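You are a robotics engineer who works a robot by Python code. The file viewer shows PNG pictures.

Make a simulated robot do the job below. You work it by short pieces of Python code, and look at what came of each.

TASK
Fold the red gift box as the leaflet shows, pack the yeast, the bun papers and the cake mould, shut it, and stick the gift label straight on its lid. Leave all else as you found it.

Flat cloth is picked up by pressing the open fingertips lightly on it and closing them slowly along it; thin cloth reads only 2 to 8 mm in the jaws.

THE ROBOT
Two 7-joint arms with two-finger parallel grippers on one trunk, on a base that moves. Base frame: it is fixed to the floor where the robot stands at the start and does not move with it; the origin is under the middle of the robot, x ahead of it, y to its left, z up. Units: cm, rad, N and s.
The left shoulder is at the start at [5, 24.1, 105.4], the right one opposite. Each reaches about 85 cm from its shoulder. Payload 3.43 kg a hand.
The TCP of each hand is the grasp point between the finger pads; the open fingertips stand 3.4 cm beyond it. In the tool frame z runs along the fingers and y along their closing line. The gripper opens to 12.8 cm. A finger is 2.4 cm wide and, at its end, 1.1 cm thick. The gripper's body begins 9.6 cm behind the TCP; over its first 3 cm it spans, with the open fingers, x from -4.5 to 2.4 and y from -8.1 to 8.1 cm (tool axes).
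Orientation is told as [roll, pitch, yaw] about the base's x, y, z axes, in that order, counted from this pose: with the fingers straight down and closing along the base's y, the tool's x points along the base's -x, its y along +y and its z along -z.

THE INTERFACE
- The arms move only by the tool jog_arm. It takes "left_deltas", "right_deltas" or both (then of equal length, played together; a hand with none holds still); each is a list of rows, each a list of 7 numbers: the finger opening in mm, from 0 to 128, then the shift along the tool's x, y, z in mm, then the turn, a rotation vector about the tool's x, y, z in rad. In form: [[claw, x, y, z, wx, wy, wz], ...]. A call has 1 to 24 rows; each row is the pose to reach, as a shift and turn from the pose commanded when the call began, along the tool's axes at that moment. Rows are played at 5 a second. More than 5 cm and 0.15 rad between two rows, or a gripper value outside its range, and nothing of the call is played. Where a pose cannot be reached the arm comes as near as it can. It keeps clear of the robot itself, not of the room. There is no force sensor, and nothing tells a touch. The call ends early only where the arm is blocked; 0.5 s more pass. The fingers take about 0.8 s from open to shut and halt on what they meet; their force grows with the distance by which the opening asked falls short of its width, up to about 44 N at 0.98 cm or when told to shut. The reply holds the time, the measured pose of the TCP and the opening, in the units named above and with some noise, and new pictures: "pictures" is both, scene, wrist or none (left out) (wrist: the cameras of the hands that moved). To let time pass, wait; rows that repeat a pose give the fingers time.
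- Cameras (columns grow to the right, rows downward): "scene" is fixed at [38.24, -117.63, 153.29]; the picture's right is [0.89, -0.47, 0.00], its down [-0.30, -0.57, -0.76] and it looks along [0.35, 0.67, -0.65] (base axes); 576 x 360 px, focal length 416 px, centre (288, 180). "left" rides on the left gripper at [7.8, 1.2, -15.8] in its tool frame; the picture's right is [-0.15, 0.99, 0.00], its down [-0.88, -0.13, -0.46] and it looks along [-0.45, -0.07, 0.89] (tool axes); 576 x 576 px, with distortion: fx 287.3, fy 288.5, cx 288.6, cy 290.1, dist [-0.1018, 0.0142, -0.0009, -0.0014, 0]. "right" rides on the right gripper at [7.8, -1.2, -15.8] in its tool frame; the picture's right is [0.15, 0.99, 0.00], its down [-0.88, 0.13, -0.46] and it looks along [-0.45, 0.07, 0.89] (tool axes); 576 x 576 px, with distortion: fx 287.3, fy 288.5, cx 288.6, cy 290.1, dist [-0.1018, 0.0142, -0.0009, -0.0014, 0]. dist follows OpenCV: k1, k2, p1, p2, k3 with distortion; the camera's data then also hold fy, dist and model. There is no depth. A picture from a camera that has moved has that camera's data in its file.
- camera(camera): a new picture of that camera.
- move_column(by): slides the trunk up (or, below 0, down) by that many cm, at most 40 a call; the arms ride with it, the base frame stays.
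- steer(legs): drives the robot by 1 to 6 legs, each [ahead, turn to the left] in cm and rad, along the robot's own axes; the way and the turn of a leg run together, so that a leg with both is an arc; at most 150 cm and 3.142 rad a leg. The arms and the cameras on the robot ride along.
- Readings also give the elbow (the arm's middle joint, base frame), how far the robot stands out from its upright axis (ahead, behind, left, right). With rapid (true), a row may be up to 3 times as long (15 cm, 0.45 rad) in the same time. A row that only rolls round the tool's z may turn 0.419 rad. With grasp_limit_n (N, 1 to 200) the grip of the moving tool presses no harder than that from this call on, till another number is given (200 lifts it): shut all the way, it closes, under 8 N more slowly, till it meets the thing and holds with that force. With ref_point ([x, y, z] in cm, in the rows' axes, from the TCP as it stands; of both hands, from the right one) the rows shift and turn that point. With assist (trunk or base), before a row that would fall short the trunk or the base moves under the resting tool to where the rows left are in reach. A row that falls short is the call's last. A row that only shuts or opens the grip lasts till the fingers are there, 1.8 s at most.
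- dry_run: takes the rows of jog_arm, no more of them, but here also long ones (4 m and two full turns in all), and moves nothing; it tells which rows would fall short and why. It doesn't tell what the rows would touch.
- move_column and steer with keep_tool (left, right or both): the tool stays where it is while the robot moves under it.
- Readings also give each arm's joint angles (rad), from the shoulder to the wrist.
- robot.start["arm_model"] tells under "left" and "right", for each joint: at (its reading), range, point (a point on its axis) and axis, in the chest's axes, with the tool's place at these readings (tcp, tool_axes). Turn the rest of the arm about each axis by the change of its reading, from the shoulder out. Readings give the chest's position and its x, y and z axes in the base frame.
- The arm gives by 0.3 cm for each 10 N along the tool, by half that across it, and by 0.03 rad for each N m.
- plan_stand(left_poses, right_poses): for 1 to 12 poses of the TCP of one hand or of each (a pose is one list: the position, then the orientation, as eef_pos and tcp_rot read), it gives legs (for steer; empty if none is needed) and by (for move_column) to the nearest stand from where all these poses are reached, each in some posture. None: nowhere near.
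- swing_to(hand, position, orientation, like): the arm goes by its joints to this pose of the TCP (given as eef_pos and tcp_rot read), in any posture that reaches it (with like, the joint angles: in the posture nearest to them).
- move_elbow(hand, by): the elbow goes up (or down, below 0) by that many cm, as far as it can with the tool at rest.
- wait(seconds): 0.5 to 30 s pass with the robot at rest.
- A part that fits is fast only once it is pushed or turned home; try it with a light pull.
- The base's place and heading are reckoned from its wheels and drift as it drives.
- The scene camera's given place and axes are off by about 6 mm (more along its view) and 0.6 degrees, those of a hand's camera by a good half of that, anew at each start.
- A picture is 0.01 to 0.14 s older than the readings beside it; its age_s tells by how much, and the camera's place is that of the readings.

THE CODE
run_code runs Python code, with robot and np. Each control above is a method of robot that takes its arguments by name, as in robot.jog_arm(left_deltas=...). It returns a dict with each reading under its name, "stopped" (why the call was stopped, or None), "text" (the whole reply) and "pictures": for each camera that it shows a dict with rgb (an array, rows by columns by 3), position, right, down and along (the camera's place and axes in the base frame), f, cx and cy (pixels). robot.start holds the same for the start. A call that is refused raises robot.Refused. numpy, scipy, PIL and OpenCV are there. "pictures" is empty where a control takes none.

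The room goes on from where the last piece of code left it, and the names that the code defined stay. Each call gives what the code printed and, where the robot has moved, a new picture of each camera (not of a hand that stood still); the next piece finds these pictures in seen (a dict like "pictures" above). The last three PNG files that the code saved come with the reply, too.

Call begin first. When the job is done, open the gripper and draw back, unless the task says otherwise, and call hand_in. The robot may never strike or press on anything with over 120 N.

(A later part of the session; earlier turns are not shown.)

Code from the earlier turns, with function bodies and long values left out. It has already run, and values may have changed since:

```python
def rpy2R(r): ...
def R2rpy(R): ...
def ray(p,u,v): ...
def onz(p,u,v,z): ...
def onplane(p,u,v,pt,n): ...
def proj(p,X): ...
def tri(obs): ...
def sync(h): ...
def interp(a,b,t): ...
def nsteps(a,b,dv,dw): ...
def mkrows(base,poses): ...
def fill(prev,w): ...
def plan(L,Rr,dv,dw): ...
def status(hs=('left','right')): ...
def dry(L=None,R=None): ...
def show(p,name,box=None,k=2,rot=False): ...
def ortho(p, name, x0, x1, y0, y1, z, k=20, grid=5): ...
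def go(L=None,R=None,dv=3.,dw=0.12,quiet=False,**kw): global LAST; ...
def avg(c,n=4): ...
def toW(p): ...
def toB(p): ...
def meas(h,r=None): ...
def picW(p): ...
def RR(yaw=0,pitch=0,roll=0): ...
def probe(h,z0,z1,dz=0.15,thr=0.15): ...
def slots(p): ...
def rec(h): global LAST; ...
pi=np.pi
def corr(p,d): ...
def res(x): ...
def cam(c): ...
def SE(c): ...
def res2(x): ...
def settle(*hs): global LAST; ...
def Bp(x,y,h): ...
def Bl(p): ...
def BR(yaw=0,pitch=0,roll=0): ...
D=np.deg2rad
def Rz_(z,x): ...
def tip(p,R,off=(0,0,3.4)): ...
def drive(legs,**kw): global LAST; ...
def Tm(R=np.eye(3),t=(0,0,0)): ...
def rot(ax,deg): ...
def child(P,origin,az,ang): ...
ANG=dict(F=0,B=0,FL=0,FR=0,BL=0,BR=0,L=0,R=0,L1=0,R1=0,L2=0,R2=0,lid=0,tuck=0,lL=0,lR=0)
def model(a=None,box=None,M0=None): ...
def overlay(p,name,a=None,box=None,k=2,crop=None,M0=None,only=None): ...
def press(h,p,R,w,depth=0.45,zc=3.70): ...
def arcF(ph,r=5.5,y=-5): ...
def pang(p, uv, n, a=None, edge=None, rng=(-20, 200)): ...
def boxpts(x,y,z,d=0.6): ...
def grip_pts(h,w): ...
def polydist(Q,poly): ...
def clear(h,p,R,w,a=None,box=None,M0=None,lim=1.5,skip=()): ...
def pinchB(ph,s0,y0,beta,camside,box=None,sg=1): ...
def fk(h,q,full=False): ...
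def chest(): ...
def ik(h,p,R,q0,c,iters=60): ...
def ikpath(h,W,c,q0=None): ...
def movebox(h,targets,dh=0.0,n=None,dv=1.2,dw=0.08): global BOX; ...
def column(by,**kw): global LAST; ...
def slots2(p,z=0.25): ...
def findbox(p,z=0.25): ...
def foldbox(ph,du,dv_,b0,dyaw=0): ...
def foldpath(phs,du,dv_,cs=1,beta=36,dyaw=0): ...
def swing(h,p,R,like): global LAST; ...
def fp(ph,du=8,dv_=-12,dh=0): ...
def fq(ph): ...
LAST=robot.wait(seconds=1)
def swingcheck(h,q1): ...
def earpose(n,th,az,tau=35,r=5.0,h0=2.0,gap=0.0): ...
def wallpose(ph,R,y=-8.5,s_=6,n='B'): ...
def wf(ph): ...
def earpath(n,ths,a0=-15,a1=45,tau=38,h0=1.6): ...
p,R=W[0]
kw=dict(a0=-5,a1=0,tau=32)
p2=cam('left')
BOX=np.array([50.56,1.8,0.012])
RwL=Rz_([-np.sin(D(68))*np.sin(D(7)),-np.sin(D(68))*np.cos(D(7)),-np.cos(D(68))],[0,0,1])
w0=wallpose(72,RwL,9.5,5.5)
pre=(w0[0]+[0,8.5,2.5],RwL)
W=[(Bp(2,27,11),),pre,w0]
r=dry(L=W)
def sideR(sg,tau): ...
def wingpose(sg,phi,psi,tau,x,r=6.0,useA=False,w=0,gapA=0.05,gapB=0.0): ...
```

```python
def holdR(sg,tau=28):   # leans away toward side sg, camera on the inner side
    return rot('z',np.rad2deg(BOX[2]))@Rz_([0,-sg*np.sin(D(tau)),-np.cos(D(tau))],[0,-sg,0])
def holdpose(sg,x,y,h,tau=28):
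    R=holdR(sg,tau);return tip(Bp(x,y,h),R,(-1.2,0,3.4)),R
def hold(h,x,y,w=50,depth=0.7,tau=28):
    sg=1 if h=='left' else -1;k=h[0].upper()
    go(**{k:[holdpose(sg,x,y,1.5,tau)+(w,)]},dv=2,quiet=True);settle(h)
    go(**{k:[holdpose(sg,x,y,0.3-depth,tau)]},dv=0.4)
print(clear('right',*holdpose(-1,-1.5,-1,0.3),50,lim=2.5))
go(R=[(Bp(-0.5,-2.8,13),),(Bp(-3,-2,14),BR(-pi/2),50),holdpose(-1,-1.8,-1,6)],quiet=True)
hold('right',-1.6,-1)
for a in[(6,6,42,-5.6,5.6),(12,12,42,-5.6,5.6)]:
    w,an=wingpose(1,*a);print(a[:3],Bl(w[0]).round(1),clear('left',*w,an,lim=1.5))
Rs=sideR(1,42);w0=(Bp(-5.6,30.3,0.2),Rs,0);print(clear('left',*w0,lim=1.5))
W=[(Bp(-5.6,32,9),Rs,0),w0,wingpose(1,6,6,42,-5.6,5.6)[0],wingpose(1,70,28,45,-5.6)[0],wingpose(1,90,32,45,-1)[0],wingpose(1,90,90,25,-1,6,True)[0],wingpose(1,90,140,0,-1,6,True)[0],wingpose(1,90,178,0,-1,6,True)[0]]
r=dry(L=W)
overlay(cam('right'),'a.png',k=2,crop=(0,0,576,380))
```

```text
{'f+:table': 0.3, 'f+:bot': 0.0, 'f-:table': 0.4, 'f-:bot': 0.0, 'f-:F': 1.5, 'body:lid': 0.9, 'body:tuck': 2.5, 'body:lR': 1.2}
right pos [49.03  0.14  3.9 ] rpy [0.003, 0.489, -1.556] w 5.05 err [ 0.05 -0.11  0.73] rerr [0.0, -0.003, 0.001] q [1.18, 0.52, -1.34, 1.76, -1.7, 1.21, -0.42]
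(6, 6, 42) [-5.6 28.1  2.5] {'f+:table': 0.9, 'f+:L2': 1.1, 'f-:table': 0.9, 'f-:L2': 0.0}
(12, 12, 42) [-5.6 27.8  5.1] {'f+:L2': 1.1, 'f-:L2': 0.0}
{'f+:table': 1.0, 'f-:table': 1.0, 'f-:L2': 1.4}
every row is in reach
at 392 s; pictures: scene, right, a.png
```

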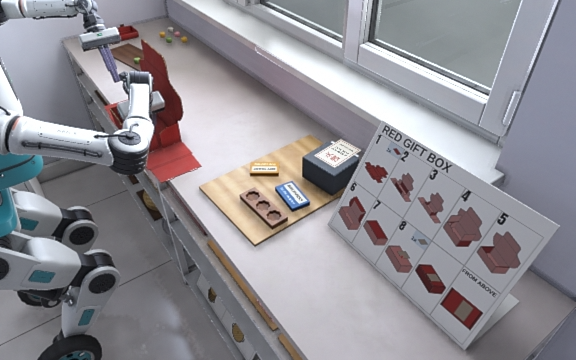

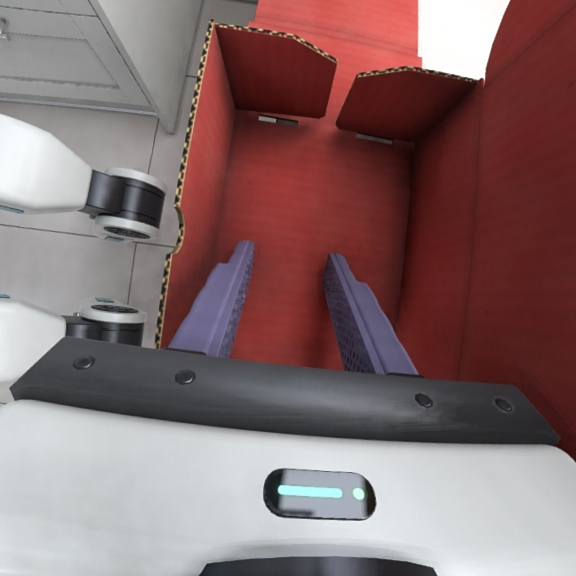

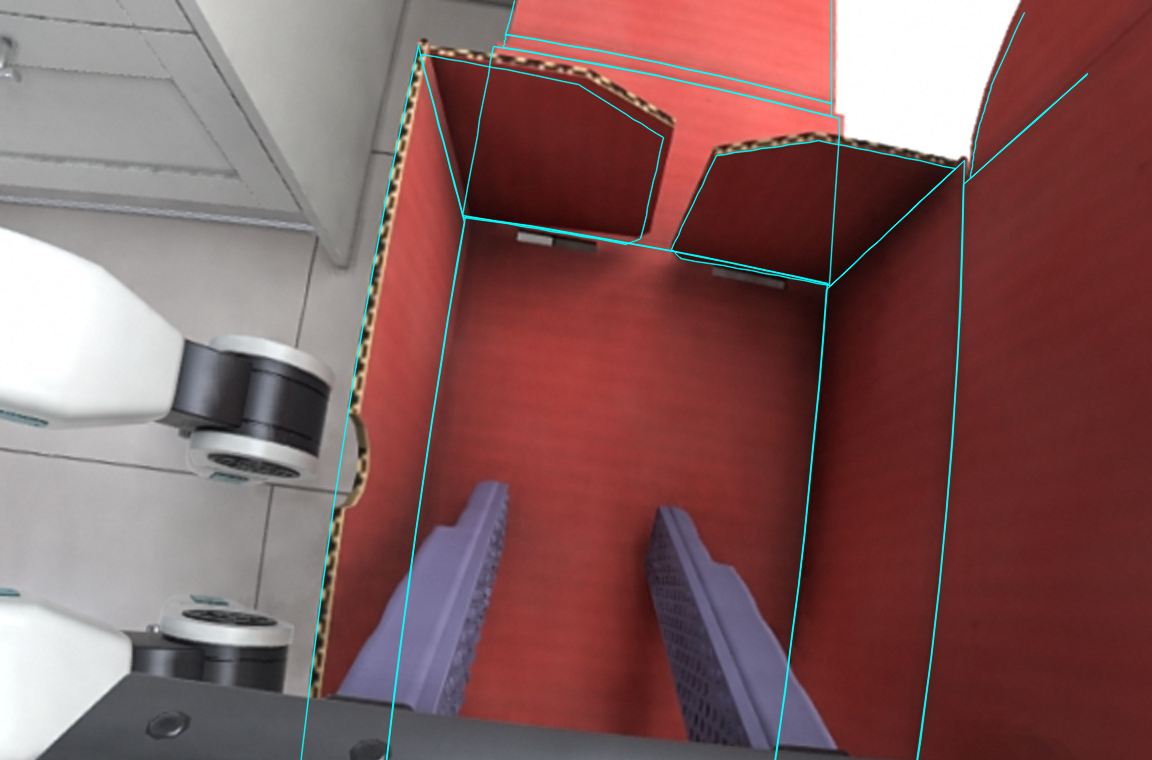

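```python
go(L=[(Bp(-5.6,32,9),Rs,0),(Bp(-5.8,30.6,3),)],dv=2.5,quiet=True);settle('left')
go(L=[w0],dv=1)
seq=[(3,3,42,-5.6,5.5),(6,6,42,-5.6,5.5),(12,12,42,-5.6,5.5),(20,15,43,-5.6,5.5),(30,18,44,-5.6,5.5),(40,21,45,-5.6,5.6),(50,24,45,-5.4,5.7),(60,26,45,-5.0,5.8),(70,28,45,-4.5,5.9)]
go(L=[wingpose(1,*a)[0] for a in seq],dv=0.9)
an=wingpose(1,*seq[-1])[1]
overlay(cam('right'),'a.png',an,k=2,crop=(0,0,576,380));overlay(cam('left'),'b.png',an,k=2,crop=(0,0,576,380))
```

```text
left pos [44.62 31.97  0.04] rpy [-0.732, -0.001, 0.012] w 0.0 err [ 0.03 -0.06 -0.16] rerr [0.001, -0.001, 0.0] q [0.13, 1.04, -0.13, 1.66, -1.37, 1.51, -2.98]
left pos [46.16 18.01 16.01] rpy [-0.782, 0.004, 0.012] w 0.0 err [ 0.29 -0.14  0.  ] rerr [0.003, 0.004, -0.0] q [0.63, 0.9, -0.32, 1.97, -1.35, 1.6, -2.33]
at 406 s; pictures: scene, left, a.png, b.png
```

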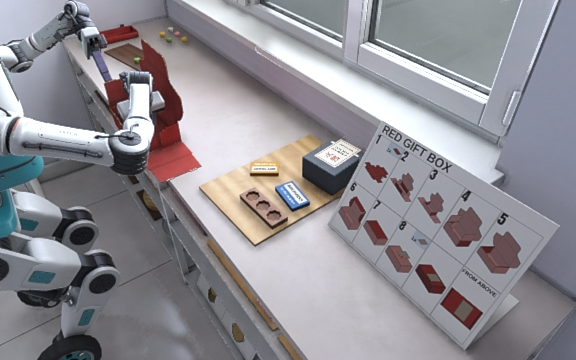

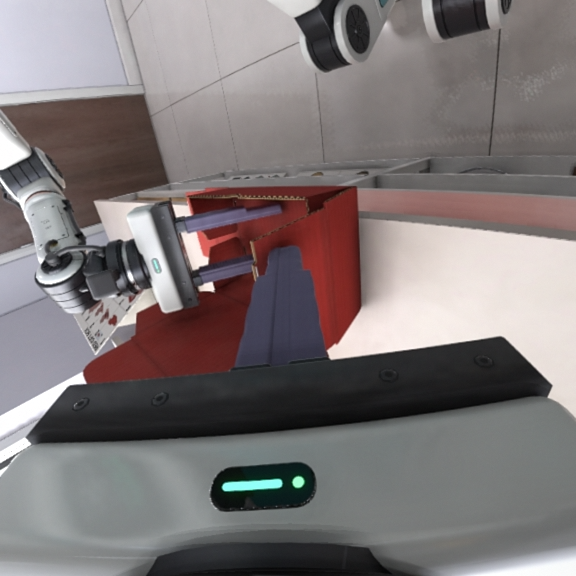

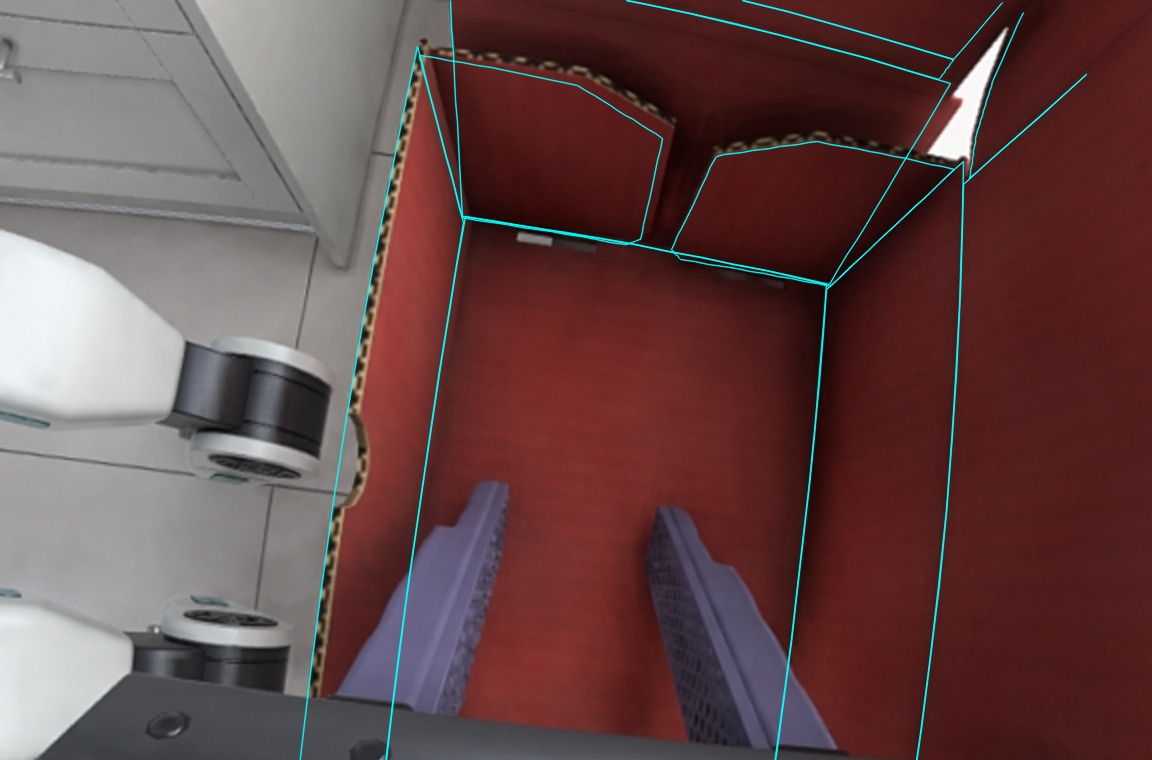

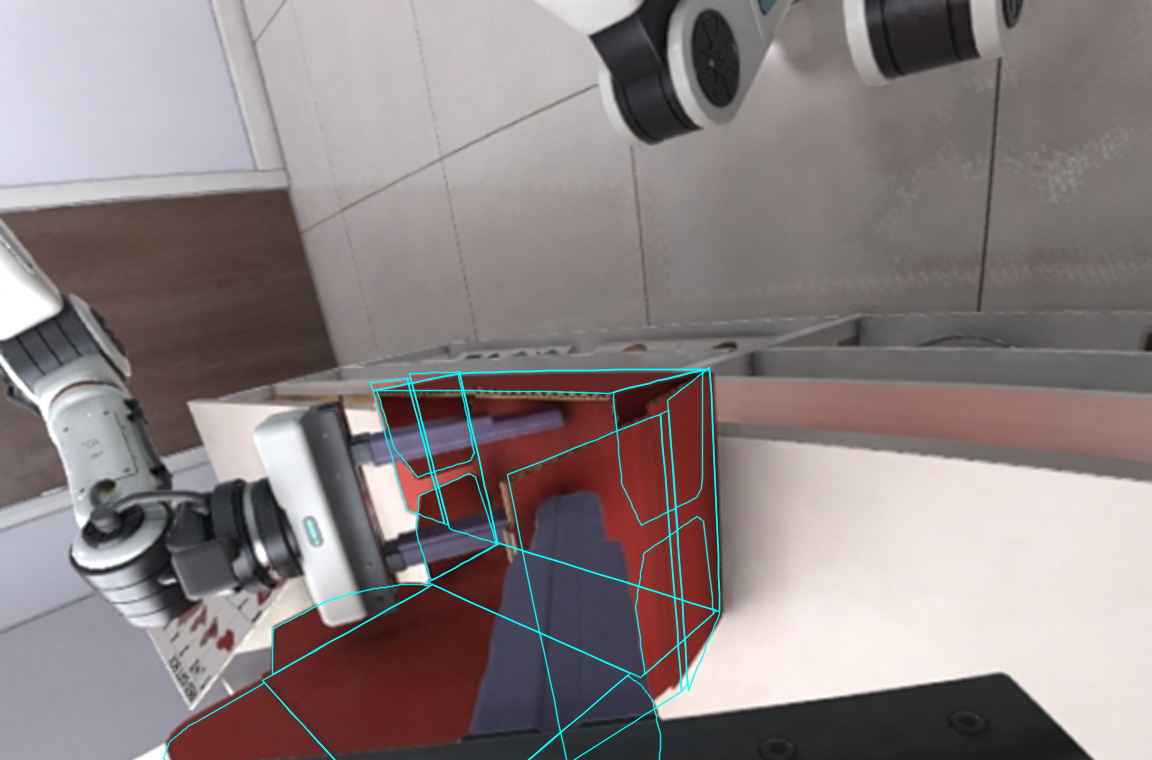

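```python
print('elbow',toW(LAST['left_elbow']))
seq=[(78,28,45,-4.0,6),(85,30,45,-3.6,6),(90,34,45,-3.2,6),(90,45,44,-3,6)]
go(L=[wingpose(1,*a)[0] for a in seq],dv=0.9)
an=wingpose(1,*seq[-1])[1]
overlay(cam('right'),'a.png',an,k=2,crop=(0,0,576,300));overlay(cam('left'),'b.png',an,k=3,crop=(130,130,450,380))
print('elbow',toW(LAST['left_elbow']))
```

```text
elbow [23.65 47.69 17.31]
left pos [47.43 11.43 14.87] rpy [-0.772, -0.002, 0.011] w 0.0 err [-0.01  0.03 -0.05] rerr [-0.004, -0.002, -0.001] q [0.74, 0.74, -0.48, 1.97, -1.5, 1.56, -2.21]
elbow [27.14 44.34 15.85]
at 409 s; pictures: scene, left, a.png, b.png
```

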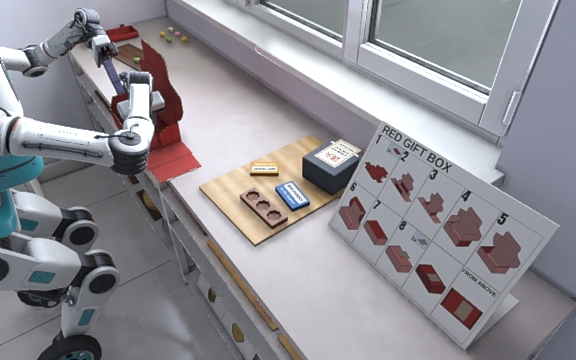

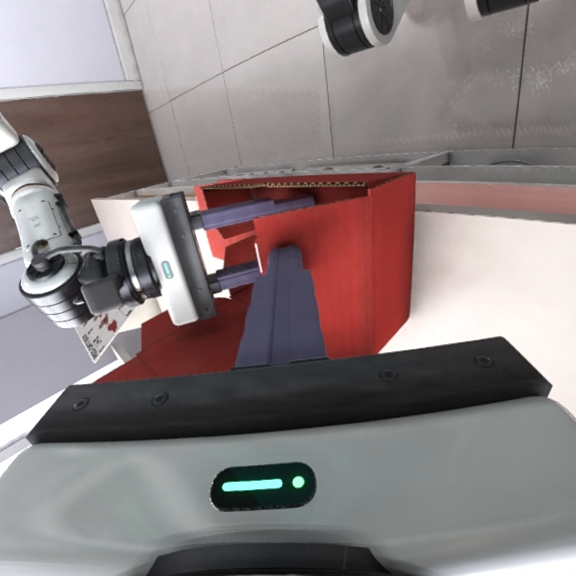

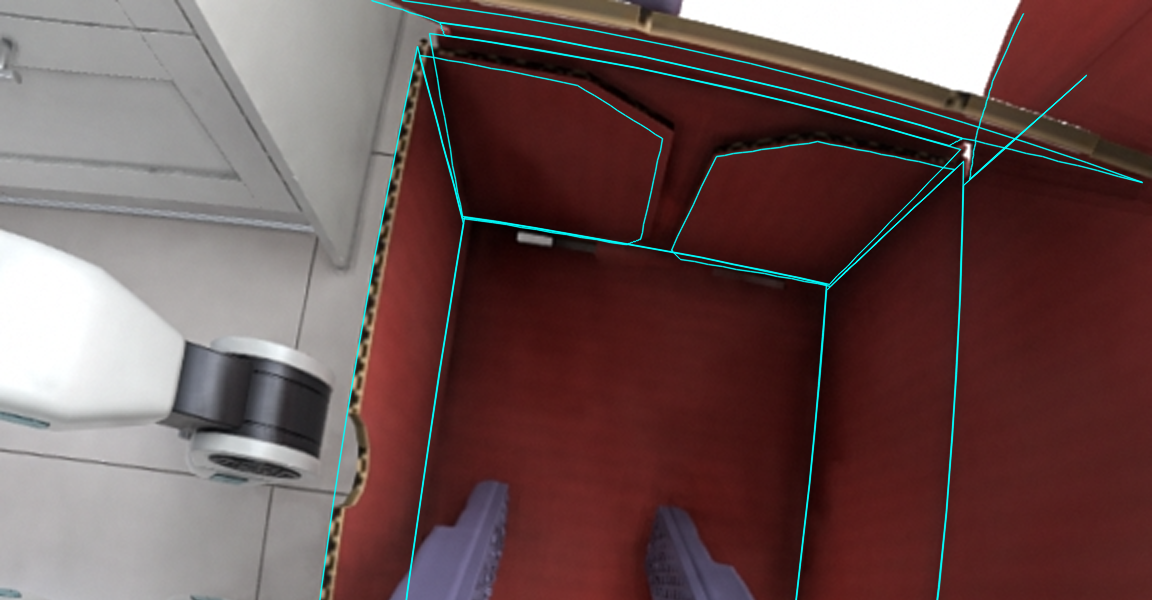

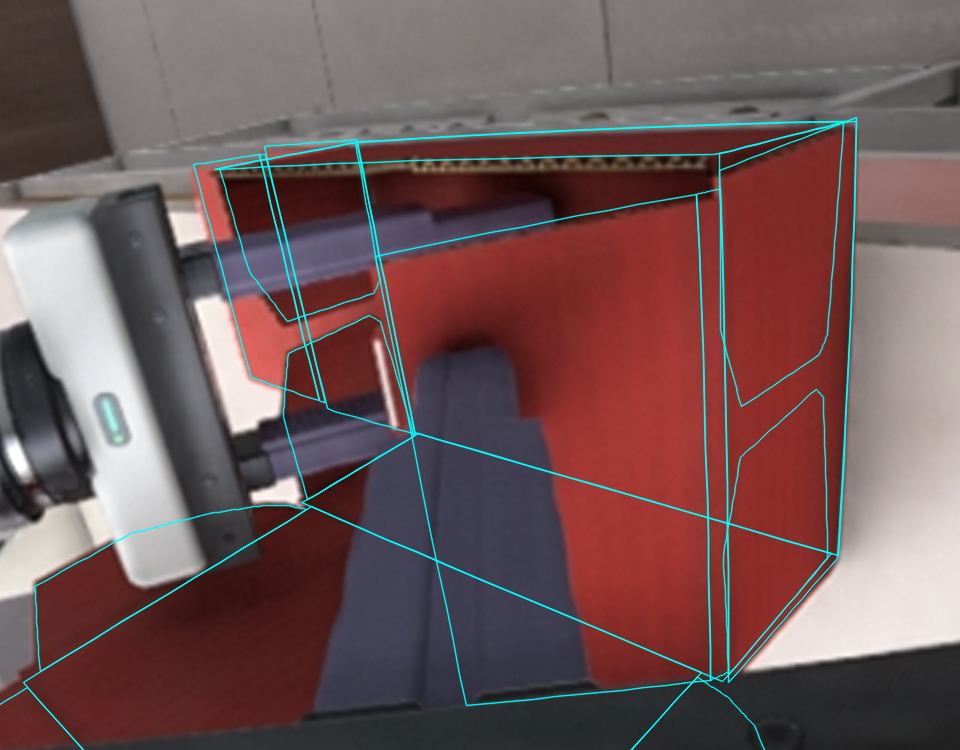

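```python
def wp(sg,*a,**k): return wingpose(sg,*a,**k)[0]
for a,k in [((90,45,50,-3,6),dict(w=76)),((90,55,44,-3,6),dict(w=76)),((90,65,37,-3,6,True),dict(gapA=0.2)),((90,78,30,-3,6,True),{}),((90,90,25,-3,6,True),{})]:
    w,an=wingpose(1,*a,**k);print(a[:3],round(w[2]),clear('left',*w,an,lim=0.6))
go(L=[wp(1,90,45,50,-3,6)]+[wp(1,90,45,50,-3,6,w=w) for w in(15,30,45,60,76,76)],dv=0.9,quiet=True)
go(L=[wp(1,90,55,44,-3,6,w=76),wp(1,90,65,37,-3,6,True,gapA=0.2),wp(1,90,78,30,-3,6,True),wp(1,90,90,25,-3,6,True)],dv=0.6,dw=0.06)
an=wingpose(1,90,90,25,-3)[1]
overlay(cam('right'),'a.png',an,k=2,crop=(0,0,576,300));overlay(cam('left'),'b.png',an,k=3,crop=(130,130,450,380))
```

```text
(90, 45, 50) 76 {'f-:L2': 0.0}
(90, 55, 44) 76 {'f-:L2': 0.0}
(90, 65, 37) 70 {'f+:FL': 0.6, 'f+:L': 0.2, 'f-:L2': 0.0}
(90, 78, 30) 69 {'f+:FL': 0.4, 'f+:L': 0.0, 'f-:L2': 0.0}
(90, 90, 25) 68 {'f+:FL': 0.4, 'f+:L': 0.0, 'f-:L2': 0.0}
left pos [47.57 11.64 10.13] rpy [-0.435, -0.003, 0.014] w 6.82 err [ 0.13  0.07 -0.02] rerr [0.001, -0.003, 0.002] q [0.87, 0.67, -0.7, 1.97, -1.73, 1.72, -2.09]
at 413 s; pictures: scene, left, a.png, b.png
```

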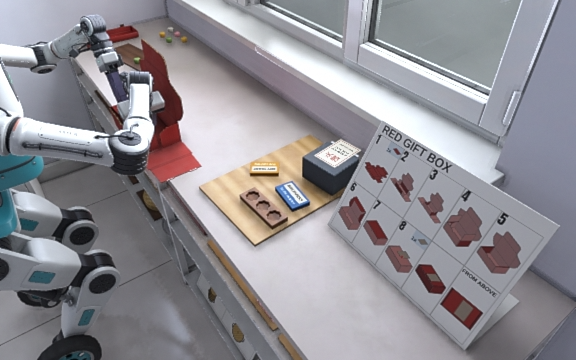

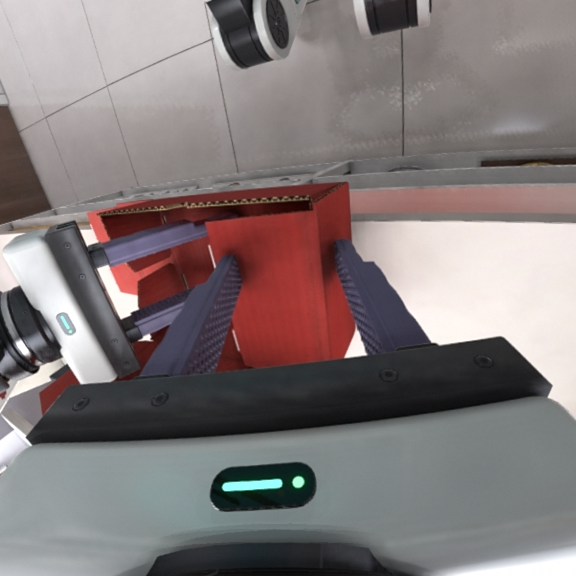

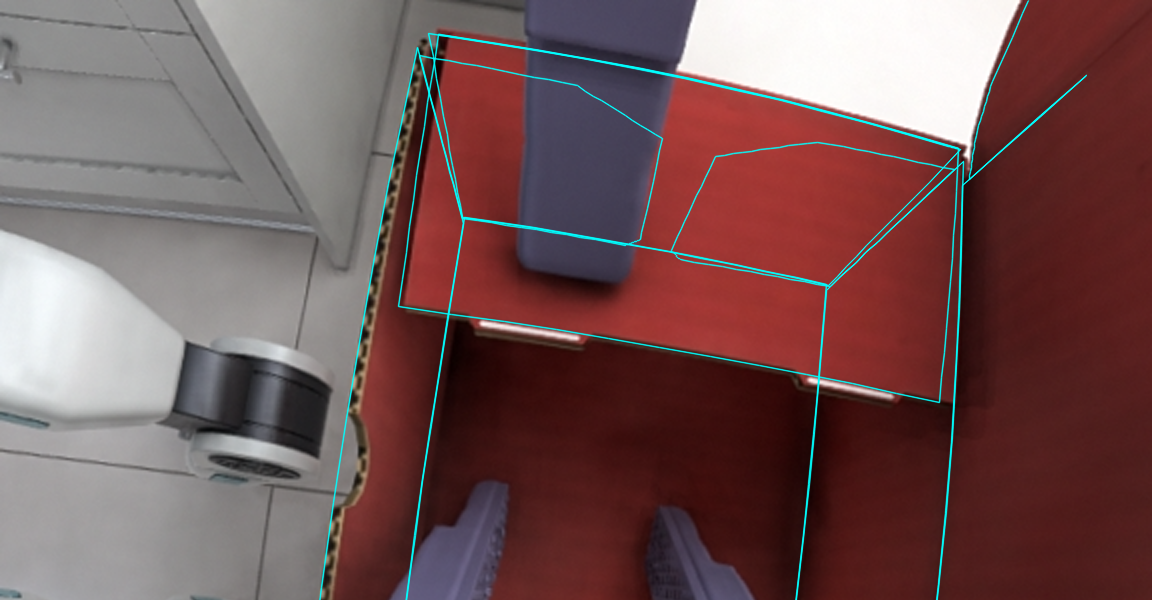

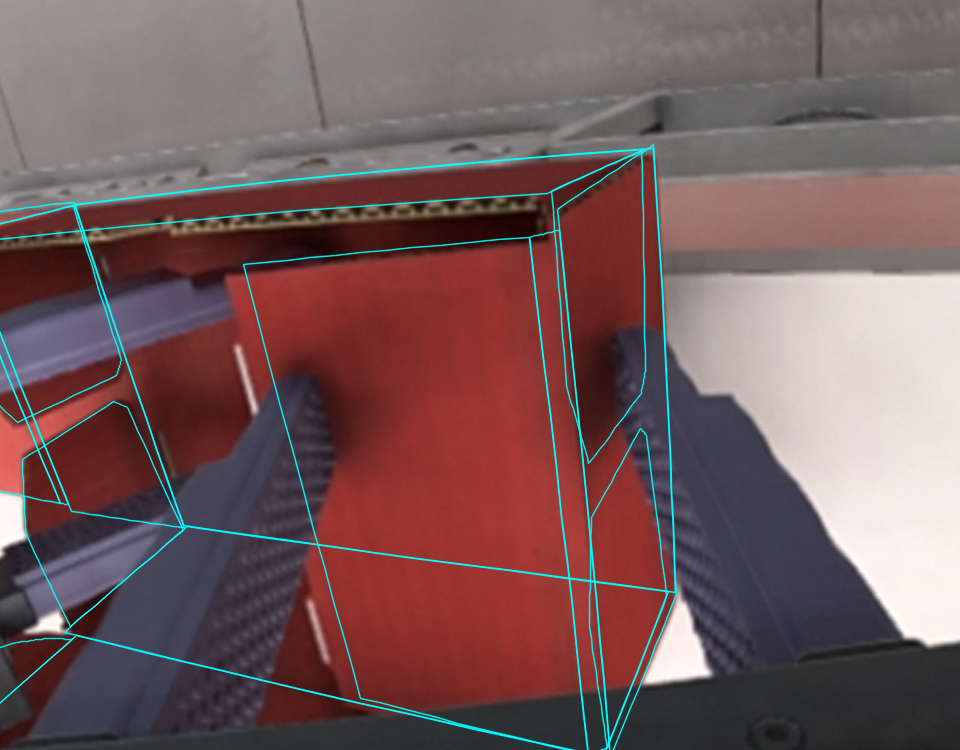

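```python
seq=[(100,20),(110,15),(120,10),(130,5),(140,0),(150,0)]
W=[wp(1,90,a,t,-2.8,5.8,True) for a,t in seq];print([round(w[2]) for w in W]);r=dry(L=W);assert 'every row' in r['text']
go(L=W,dv=0.5,dw=0.05)
an=wingpose(1,90,150,0,-3)[1];status(['right'])
overlay(cam('right'),'a.png',an,k=2,crop=(0,0,576,300));overlay(cam('left'),'b.png',an,k=3,crop=(130,130,450,380))
```

```text
[63, 60, 56, 50, 44, 37]
every row is in reach
left pos [47.78 11.49  6.89] rpy [0.004, 0.0, 0.015] w 3.56 err [0.13 0.14 0.13] rerr [0.004, 0.0, 0.003] q [1.28, 0.56, -1.28, 1.87, -1.77, 1.77, -1.87]
right pos [49.04  0.18  3.89] rpy [0.003, 0.491, -1.556] w 5.05 err [ 0.07 -0.07  0.72] rerr [0.002, -0.003, 0.001] q [1.19, 0.52, -1.34, 1.76, -1.69, 1.21, -0.42]
at 415 s; pictures: scene, left, a.png, b.png
```

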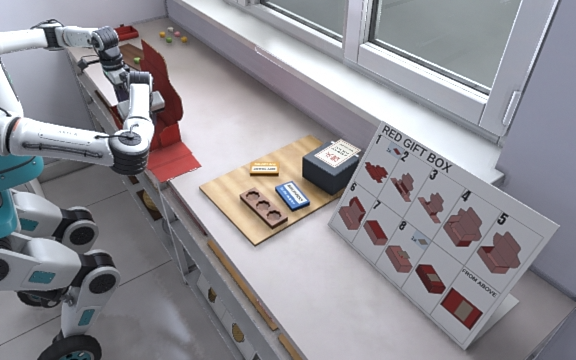

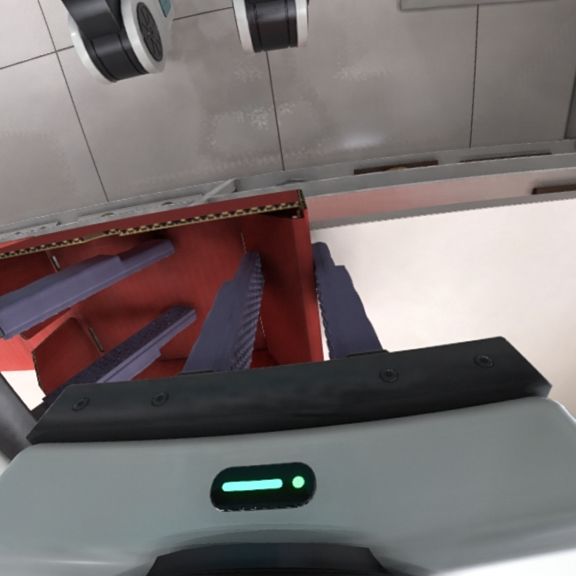

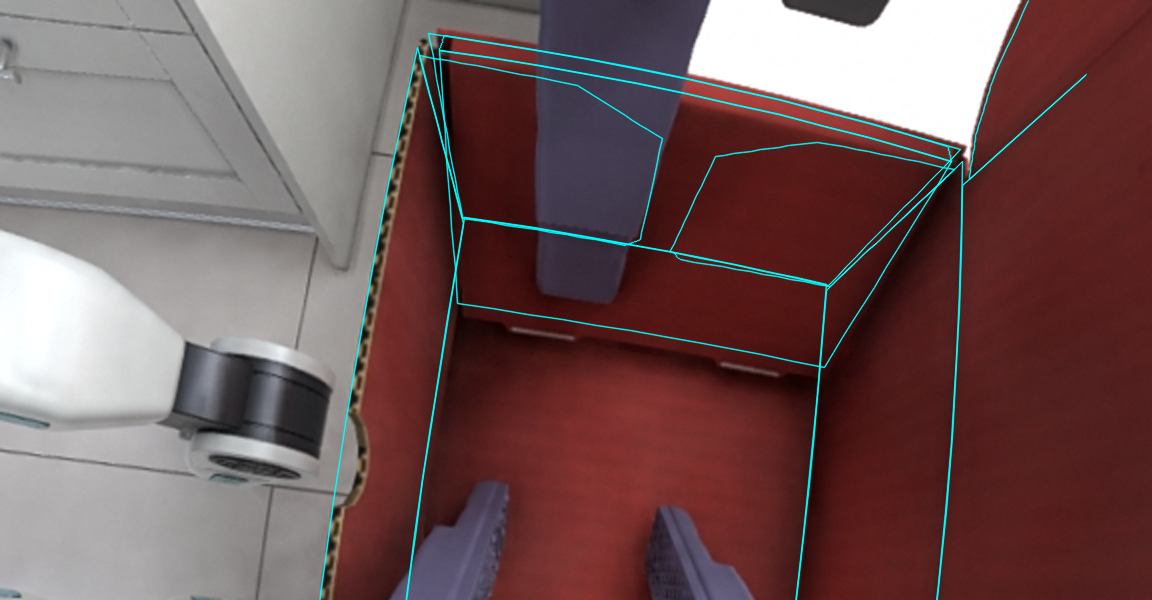

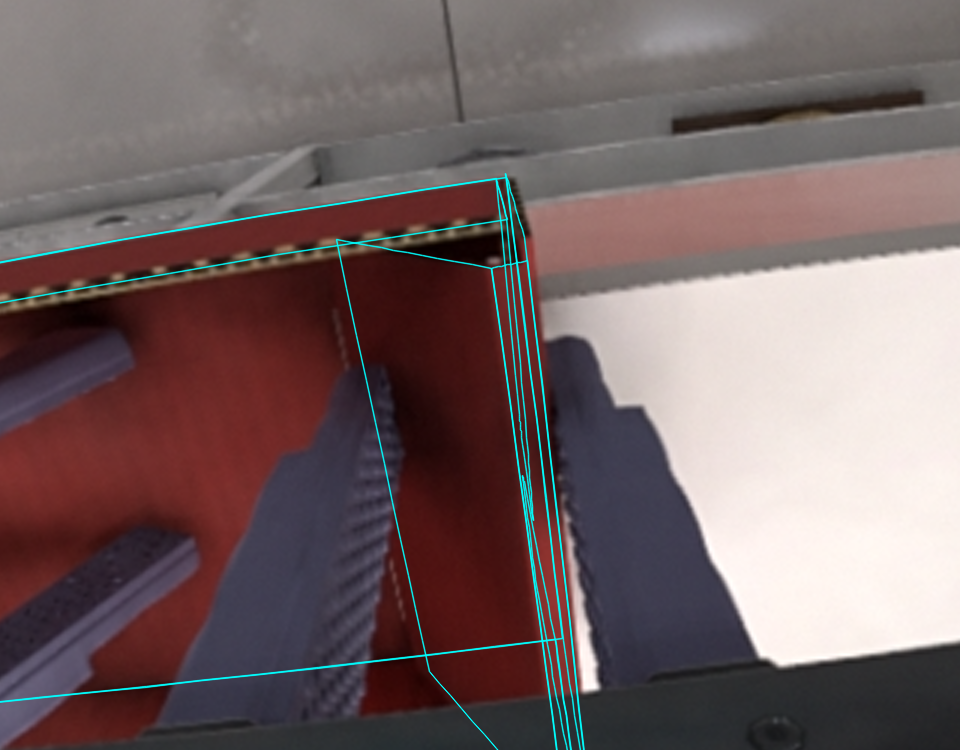

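```python
W=[wp(1,90,a,0,-2.6,5.6,True,gapA=0) for a in(156,162,168,173,177)];print([(round(w[2]),Bl(w[0]).round(2)) for w in W])
go(L=W+[W[-1]],dv=0.4)
p1=cam('right')
go(L=[(Bp(-2.6,10.9,5.6),None,6),(None,None,6),(None,None,6)],dv=0.4)
an=wingpose(1,90,180,0,-3)[1]
show(p1,'a.png',(180,0,520,200),3.5);show(cam('right'),'b.png',(180,0,520,200),3.5)
```

```text
[(31, array([-2.6 ,  9.85,  6.58])), (26, array([-2.6 , 10.09,  6.28])), (21, array([-2.6 , 10.36,  6.03])), (16, array([-2.6 , 10.59,  5.87])), (12, array([-2.6 , 10.78,  5.76]))]
left pos [47.75 12.43  6.44] rpy [-0.023, -0.001, 0.008] w 1.99 err [-0.08 -0.11  0.68] rerr [-0.023, -0.001, -0.004] q [1.27, 0.6, -1.27, 1.88, -1.76, 1.74, -1.91]
left pos [47.78 12.48  6.54] rpy [-0.03, -0.001, 0.009] w 1.78 err [-0.05 -0.19  0.94] rerr [-0.03, -0.001, -0.003] q [1.26, 0.61, -1.27, 1.88, -1.76, 1.74, -1.91]
at 418 s; pictures: scene, left, a.png, b.png
```

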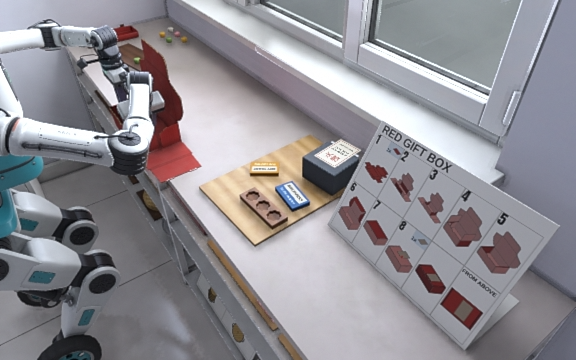

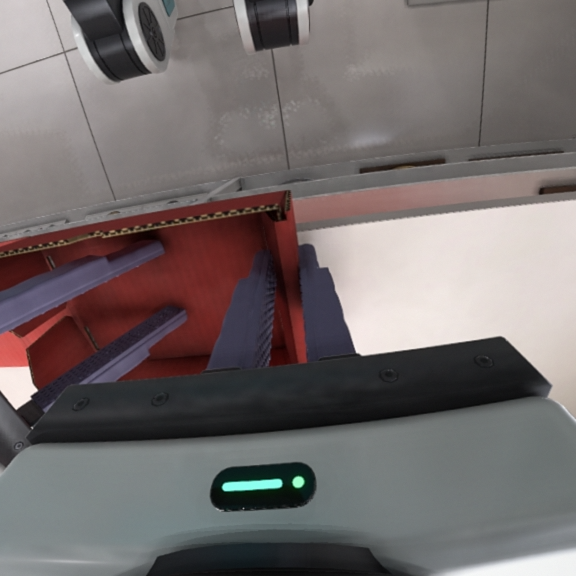

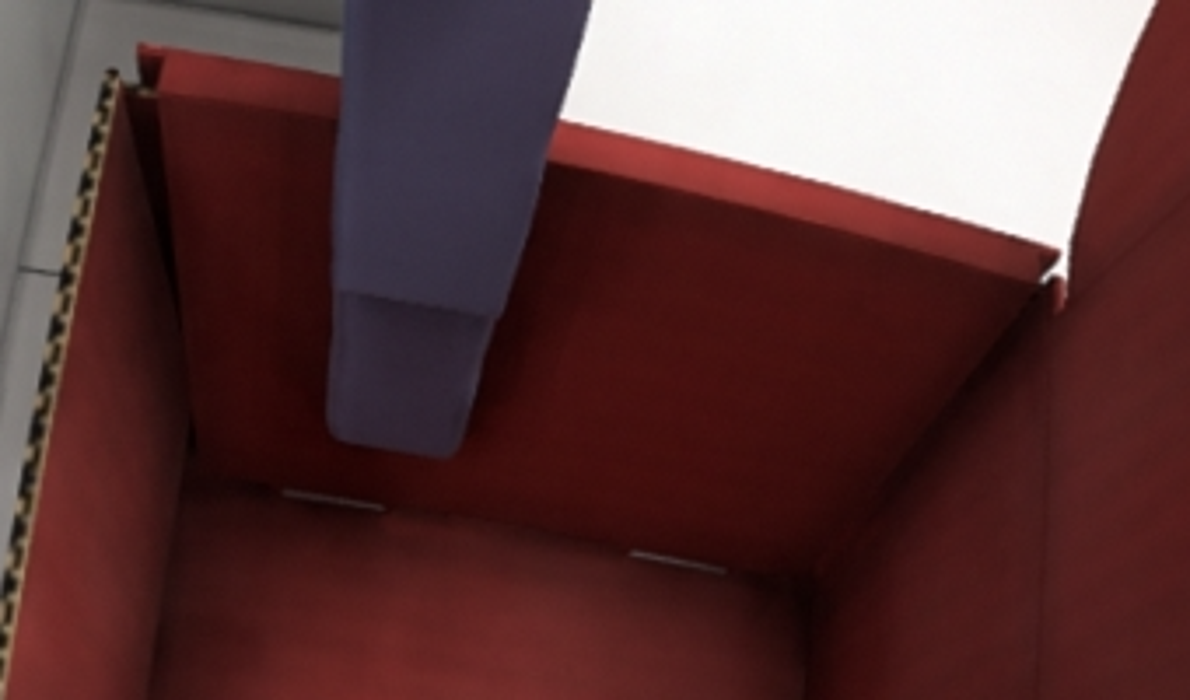

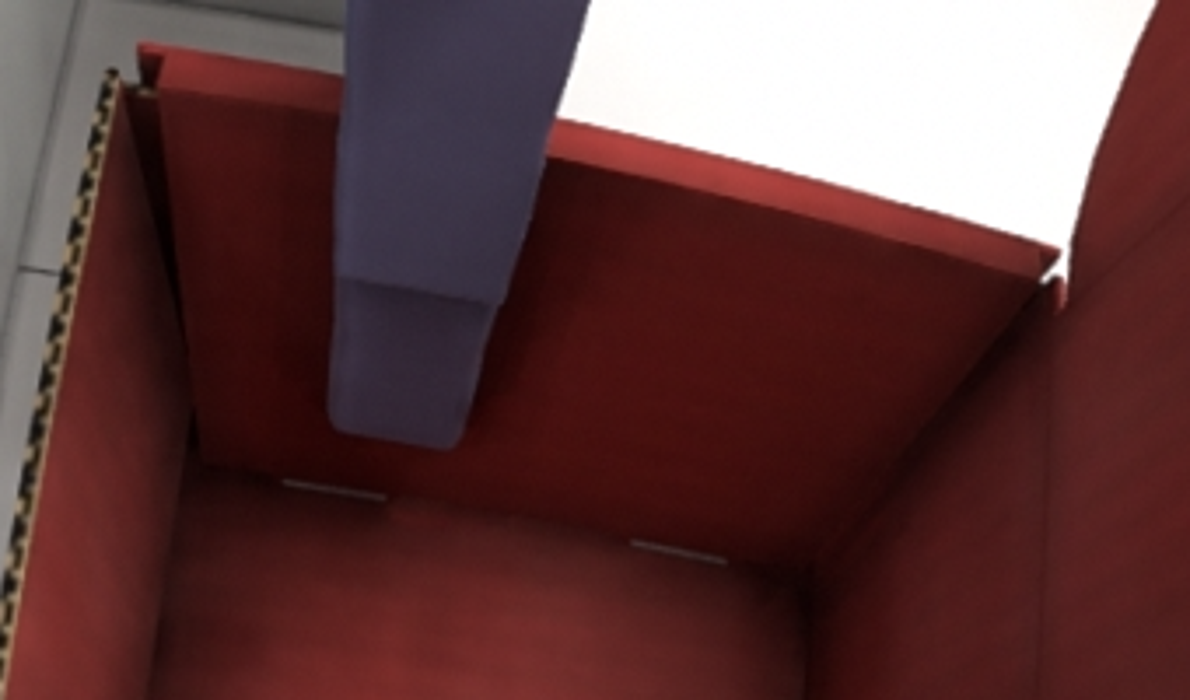

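```python
for h in(6.3,6.6,6.9):
    go(L=[(Bp(-2.6,10.75,h),None,6)]*2,dv=0.4)
show(cam('right'),'b.png',(180,0,520,200),3.5)
```

```text
left pos [47.79 12.49  6.56] rpy [-0.018, 0.002, 0.01] w 1.64 err [-0.04 -0.03  0.26] rerr [-0.018, 0.002, -0.002] q [1.27, 0.6, -1.27, 1.88, -1.76, 1.74, -1.91]
left pos [47.79 12.61  6.61] rpy [-0.014, 0.002, 0.01] w 1.41 err [-0.05  0.09  0.01] rerr [-0.014, 0.002, -0.002] q [1.27, 0.61, -1.27, 1.88, -1.76, 1.75, -1.91]
left pos [47.73 12.78  6.73] rpy [-0.002, 0.002, 0.011] w 0.95 err [-0.11  0.26 -0.17] rerr [-0.002, 0.002, -0.001] q [1.28, 0.6, -1.27, 1.88, -1.76, 1.76, -1.9]
at 420 s; pictures: scene, left, b.png
```

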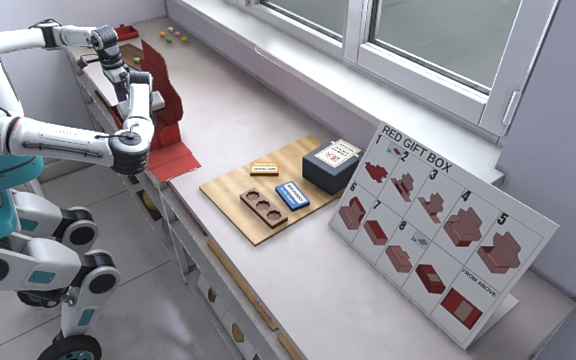

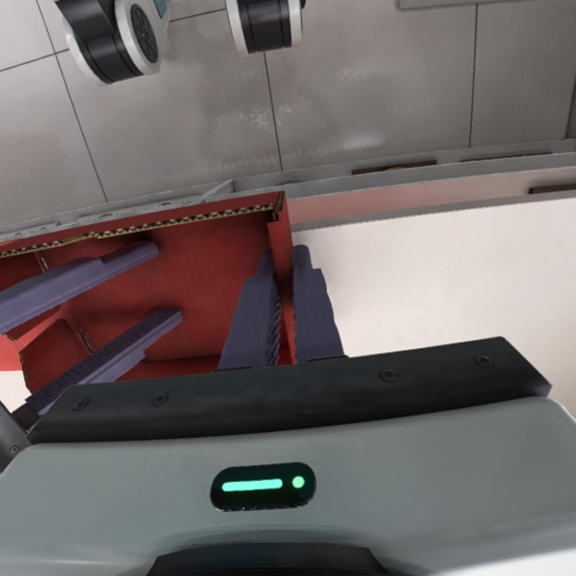

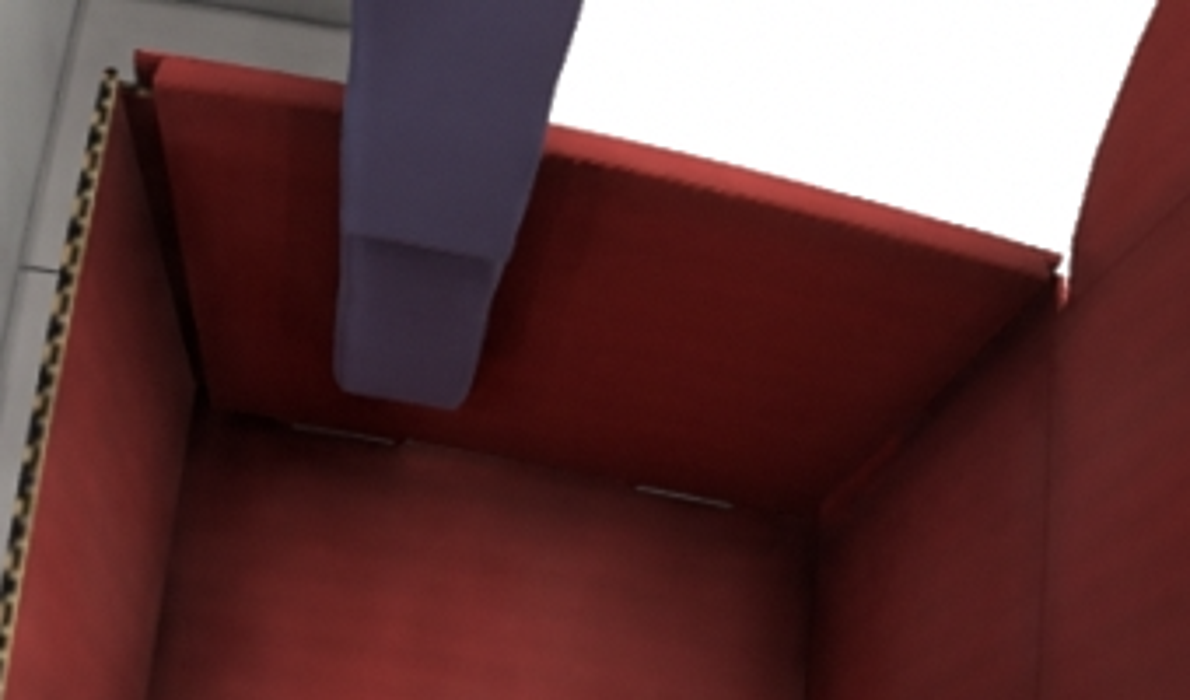

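```python
go(L=[(Bp(-2.6,10.95,6.75),None,0)]*3,dv=0.4)
go(L=[(Bp(-2.6,10.95,6.3),None,0)]*2,dv=0.2)
show(avg('right',2),'a.png',(180,0,520,200),3.5)
go(L=[(None,None,14)]*3);go(L=[(None,None,24)]*3)
show(avg('right',2),'b.png',(180,0,520,200),3.5)
```

```text
left pos [47.76 12.76  6.73] rpy [0.002, 0.003, 0.01] w 0.86 err [-0.06  0.05 -0.02] rerr [0.002, 0.003, -0.002] q [1.28, 0.6, -1.27, 1.88, -1.76, 1.76, -1.9]
left pos [47.76 12.75  6.73] rpy [0.002, 0.003, 0.01] w 0.86 err [-0.07  0.04  0.43] rerr [0.002, 0.003, -0.002] q [1.27, 0.6, -1.28, 1.88, -1.76, 1.76, -1.91]
left pos [47.92 12.73  6.07] rpy [0.002, 0.003, 0.01] w 1.42 err [ 0.09  0.02 -0.23] rerr [0.002, 0.003, -0.002] q [1.27, 0.6, -1.28, 1.87, -1.78, 1.75, -1.91]
left pos [47.86 12.69  6.  ] rpy [0.002, 0.003, 0.01] w 2.47 err [ 0.03 -0.03 -0.3 ] rerr [0.002, 0.003, -0.002] q [1.26, 0.6, -1.28, 1.88, -1.78, 1.75, -1.91]
at 424 s; pictures: scene, left, a.png, b.png
```

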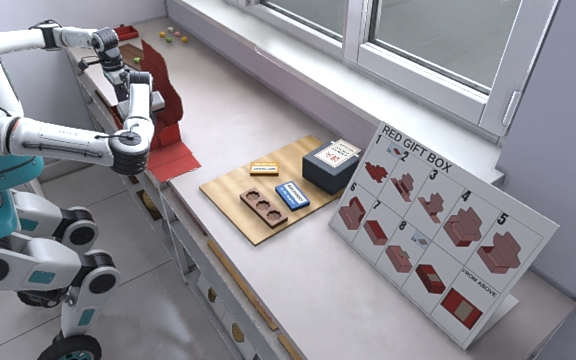

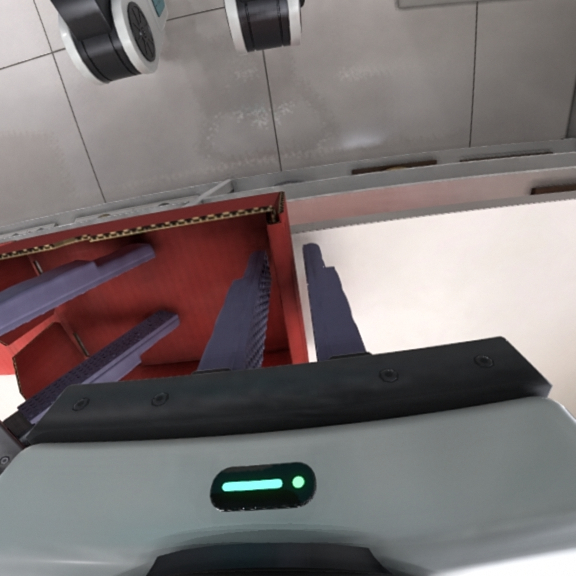

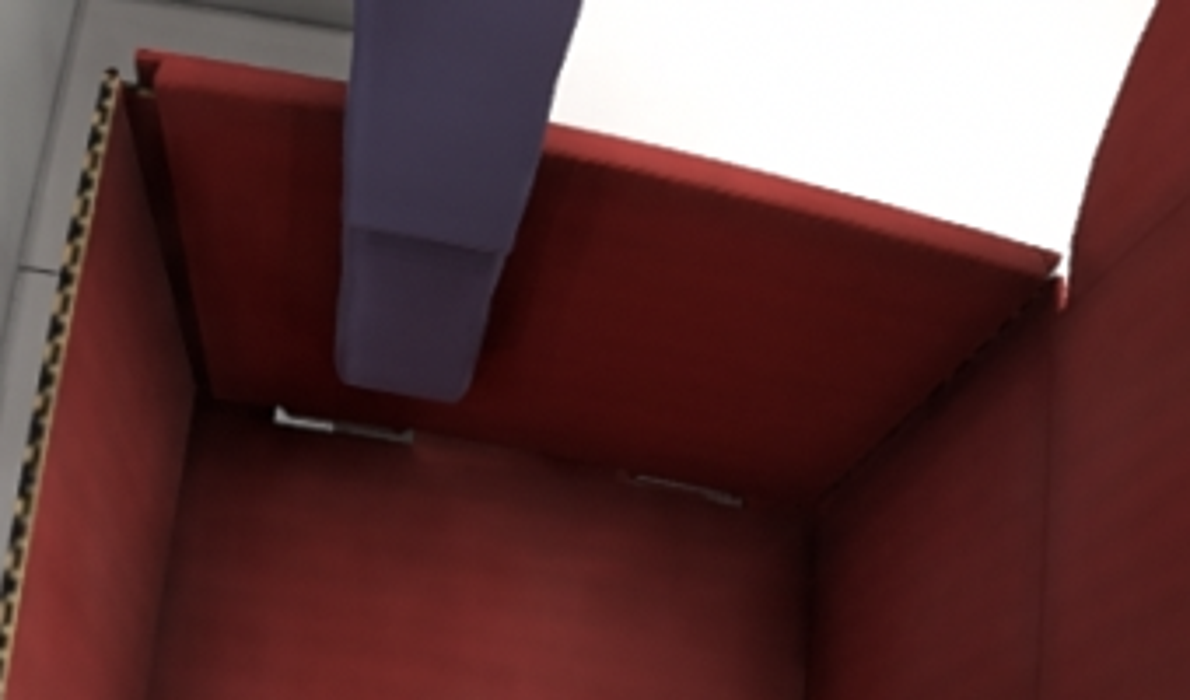

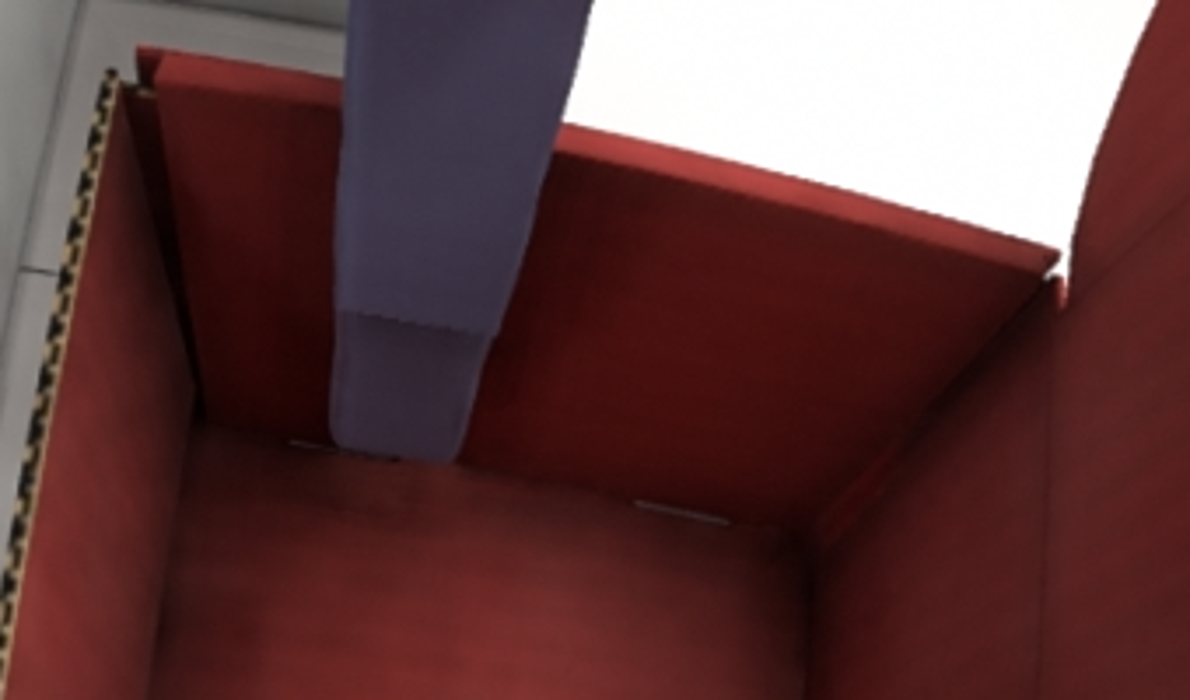

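```python
go(L=[(None,None,45)]*3);p1=avg('right',2)
show(p1,'a.png',(180,0,520,200),3.5)
go(L=[(Bp(-2.6,10.95,14),None,45)],dv=1.5);LAST=robot.wait(seconds=1)
ANG.update(L=90,L1=90,L2=90,FL=90,BL=90)
p2=avg('right',3);show(p2,'b.png',(180,0,520,200),3.5);overlay(p2,'c.png',k=3.5,crop=(180,0,520,200),only=['bot','L2','L1'])
```

```text
left pos [47.92 12.63  6.11] rpy [0.002, 0.001, 0.01] w 4.47 err [ 0.09 -0.08 -0.19] rerr [0.002, 0.001, -0.002] q [1.27, 0.6, -1.28, 1.88, -1.78, 1.75, -1.91]
left pos [47.75 12.68 13.92] rpy [-0.002, 0.001, 0.012] w 4.47 err [-0.08 -0.04 -0.08] rerr [-0.002, 0.001, 0.0] q [1.49, 0.61, -1.32, 1.87, -1.57, 1.78, -1.87]
at 428 s; pictures: scene, left, a.png, b.png, c.png
```

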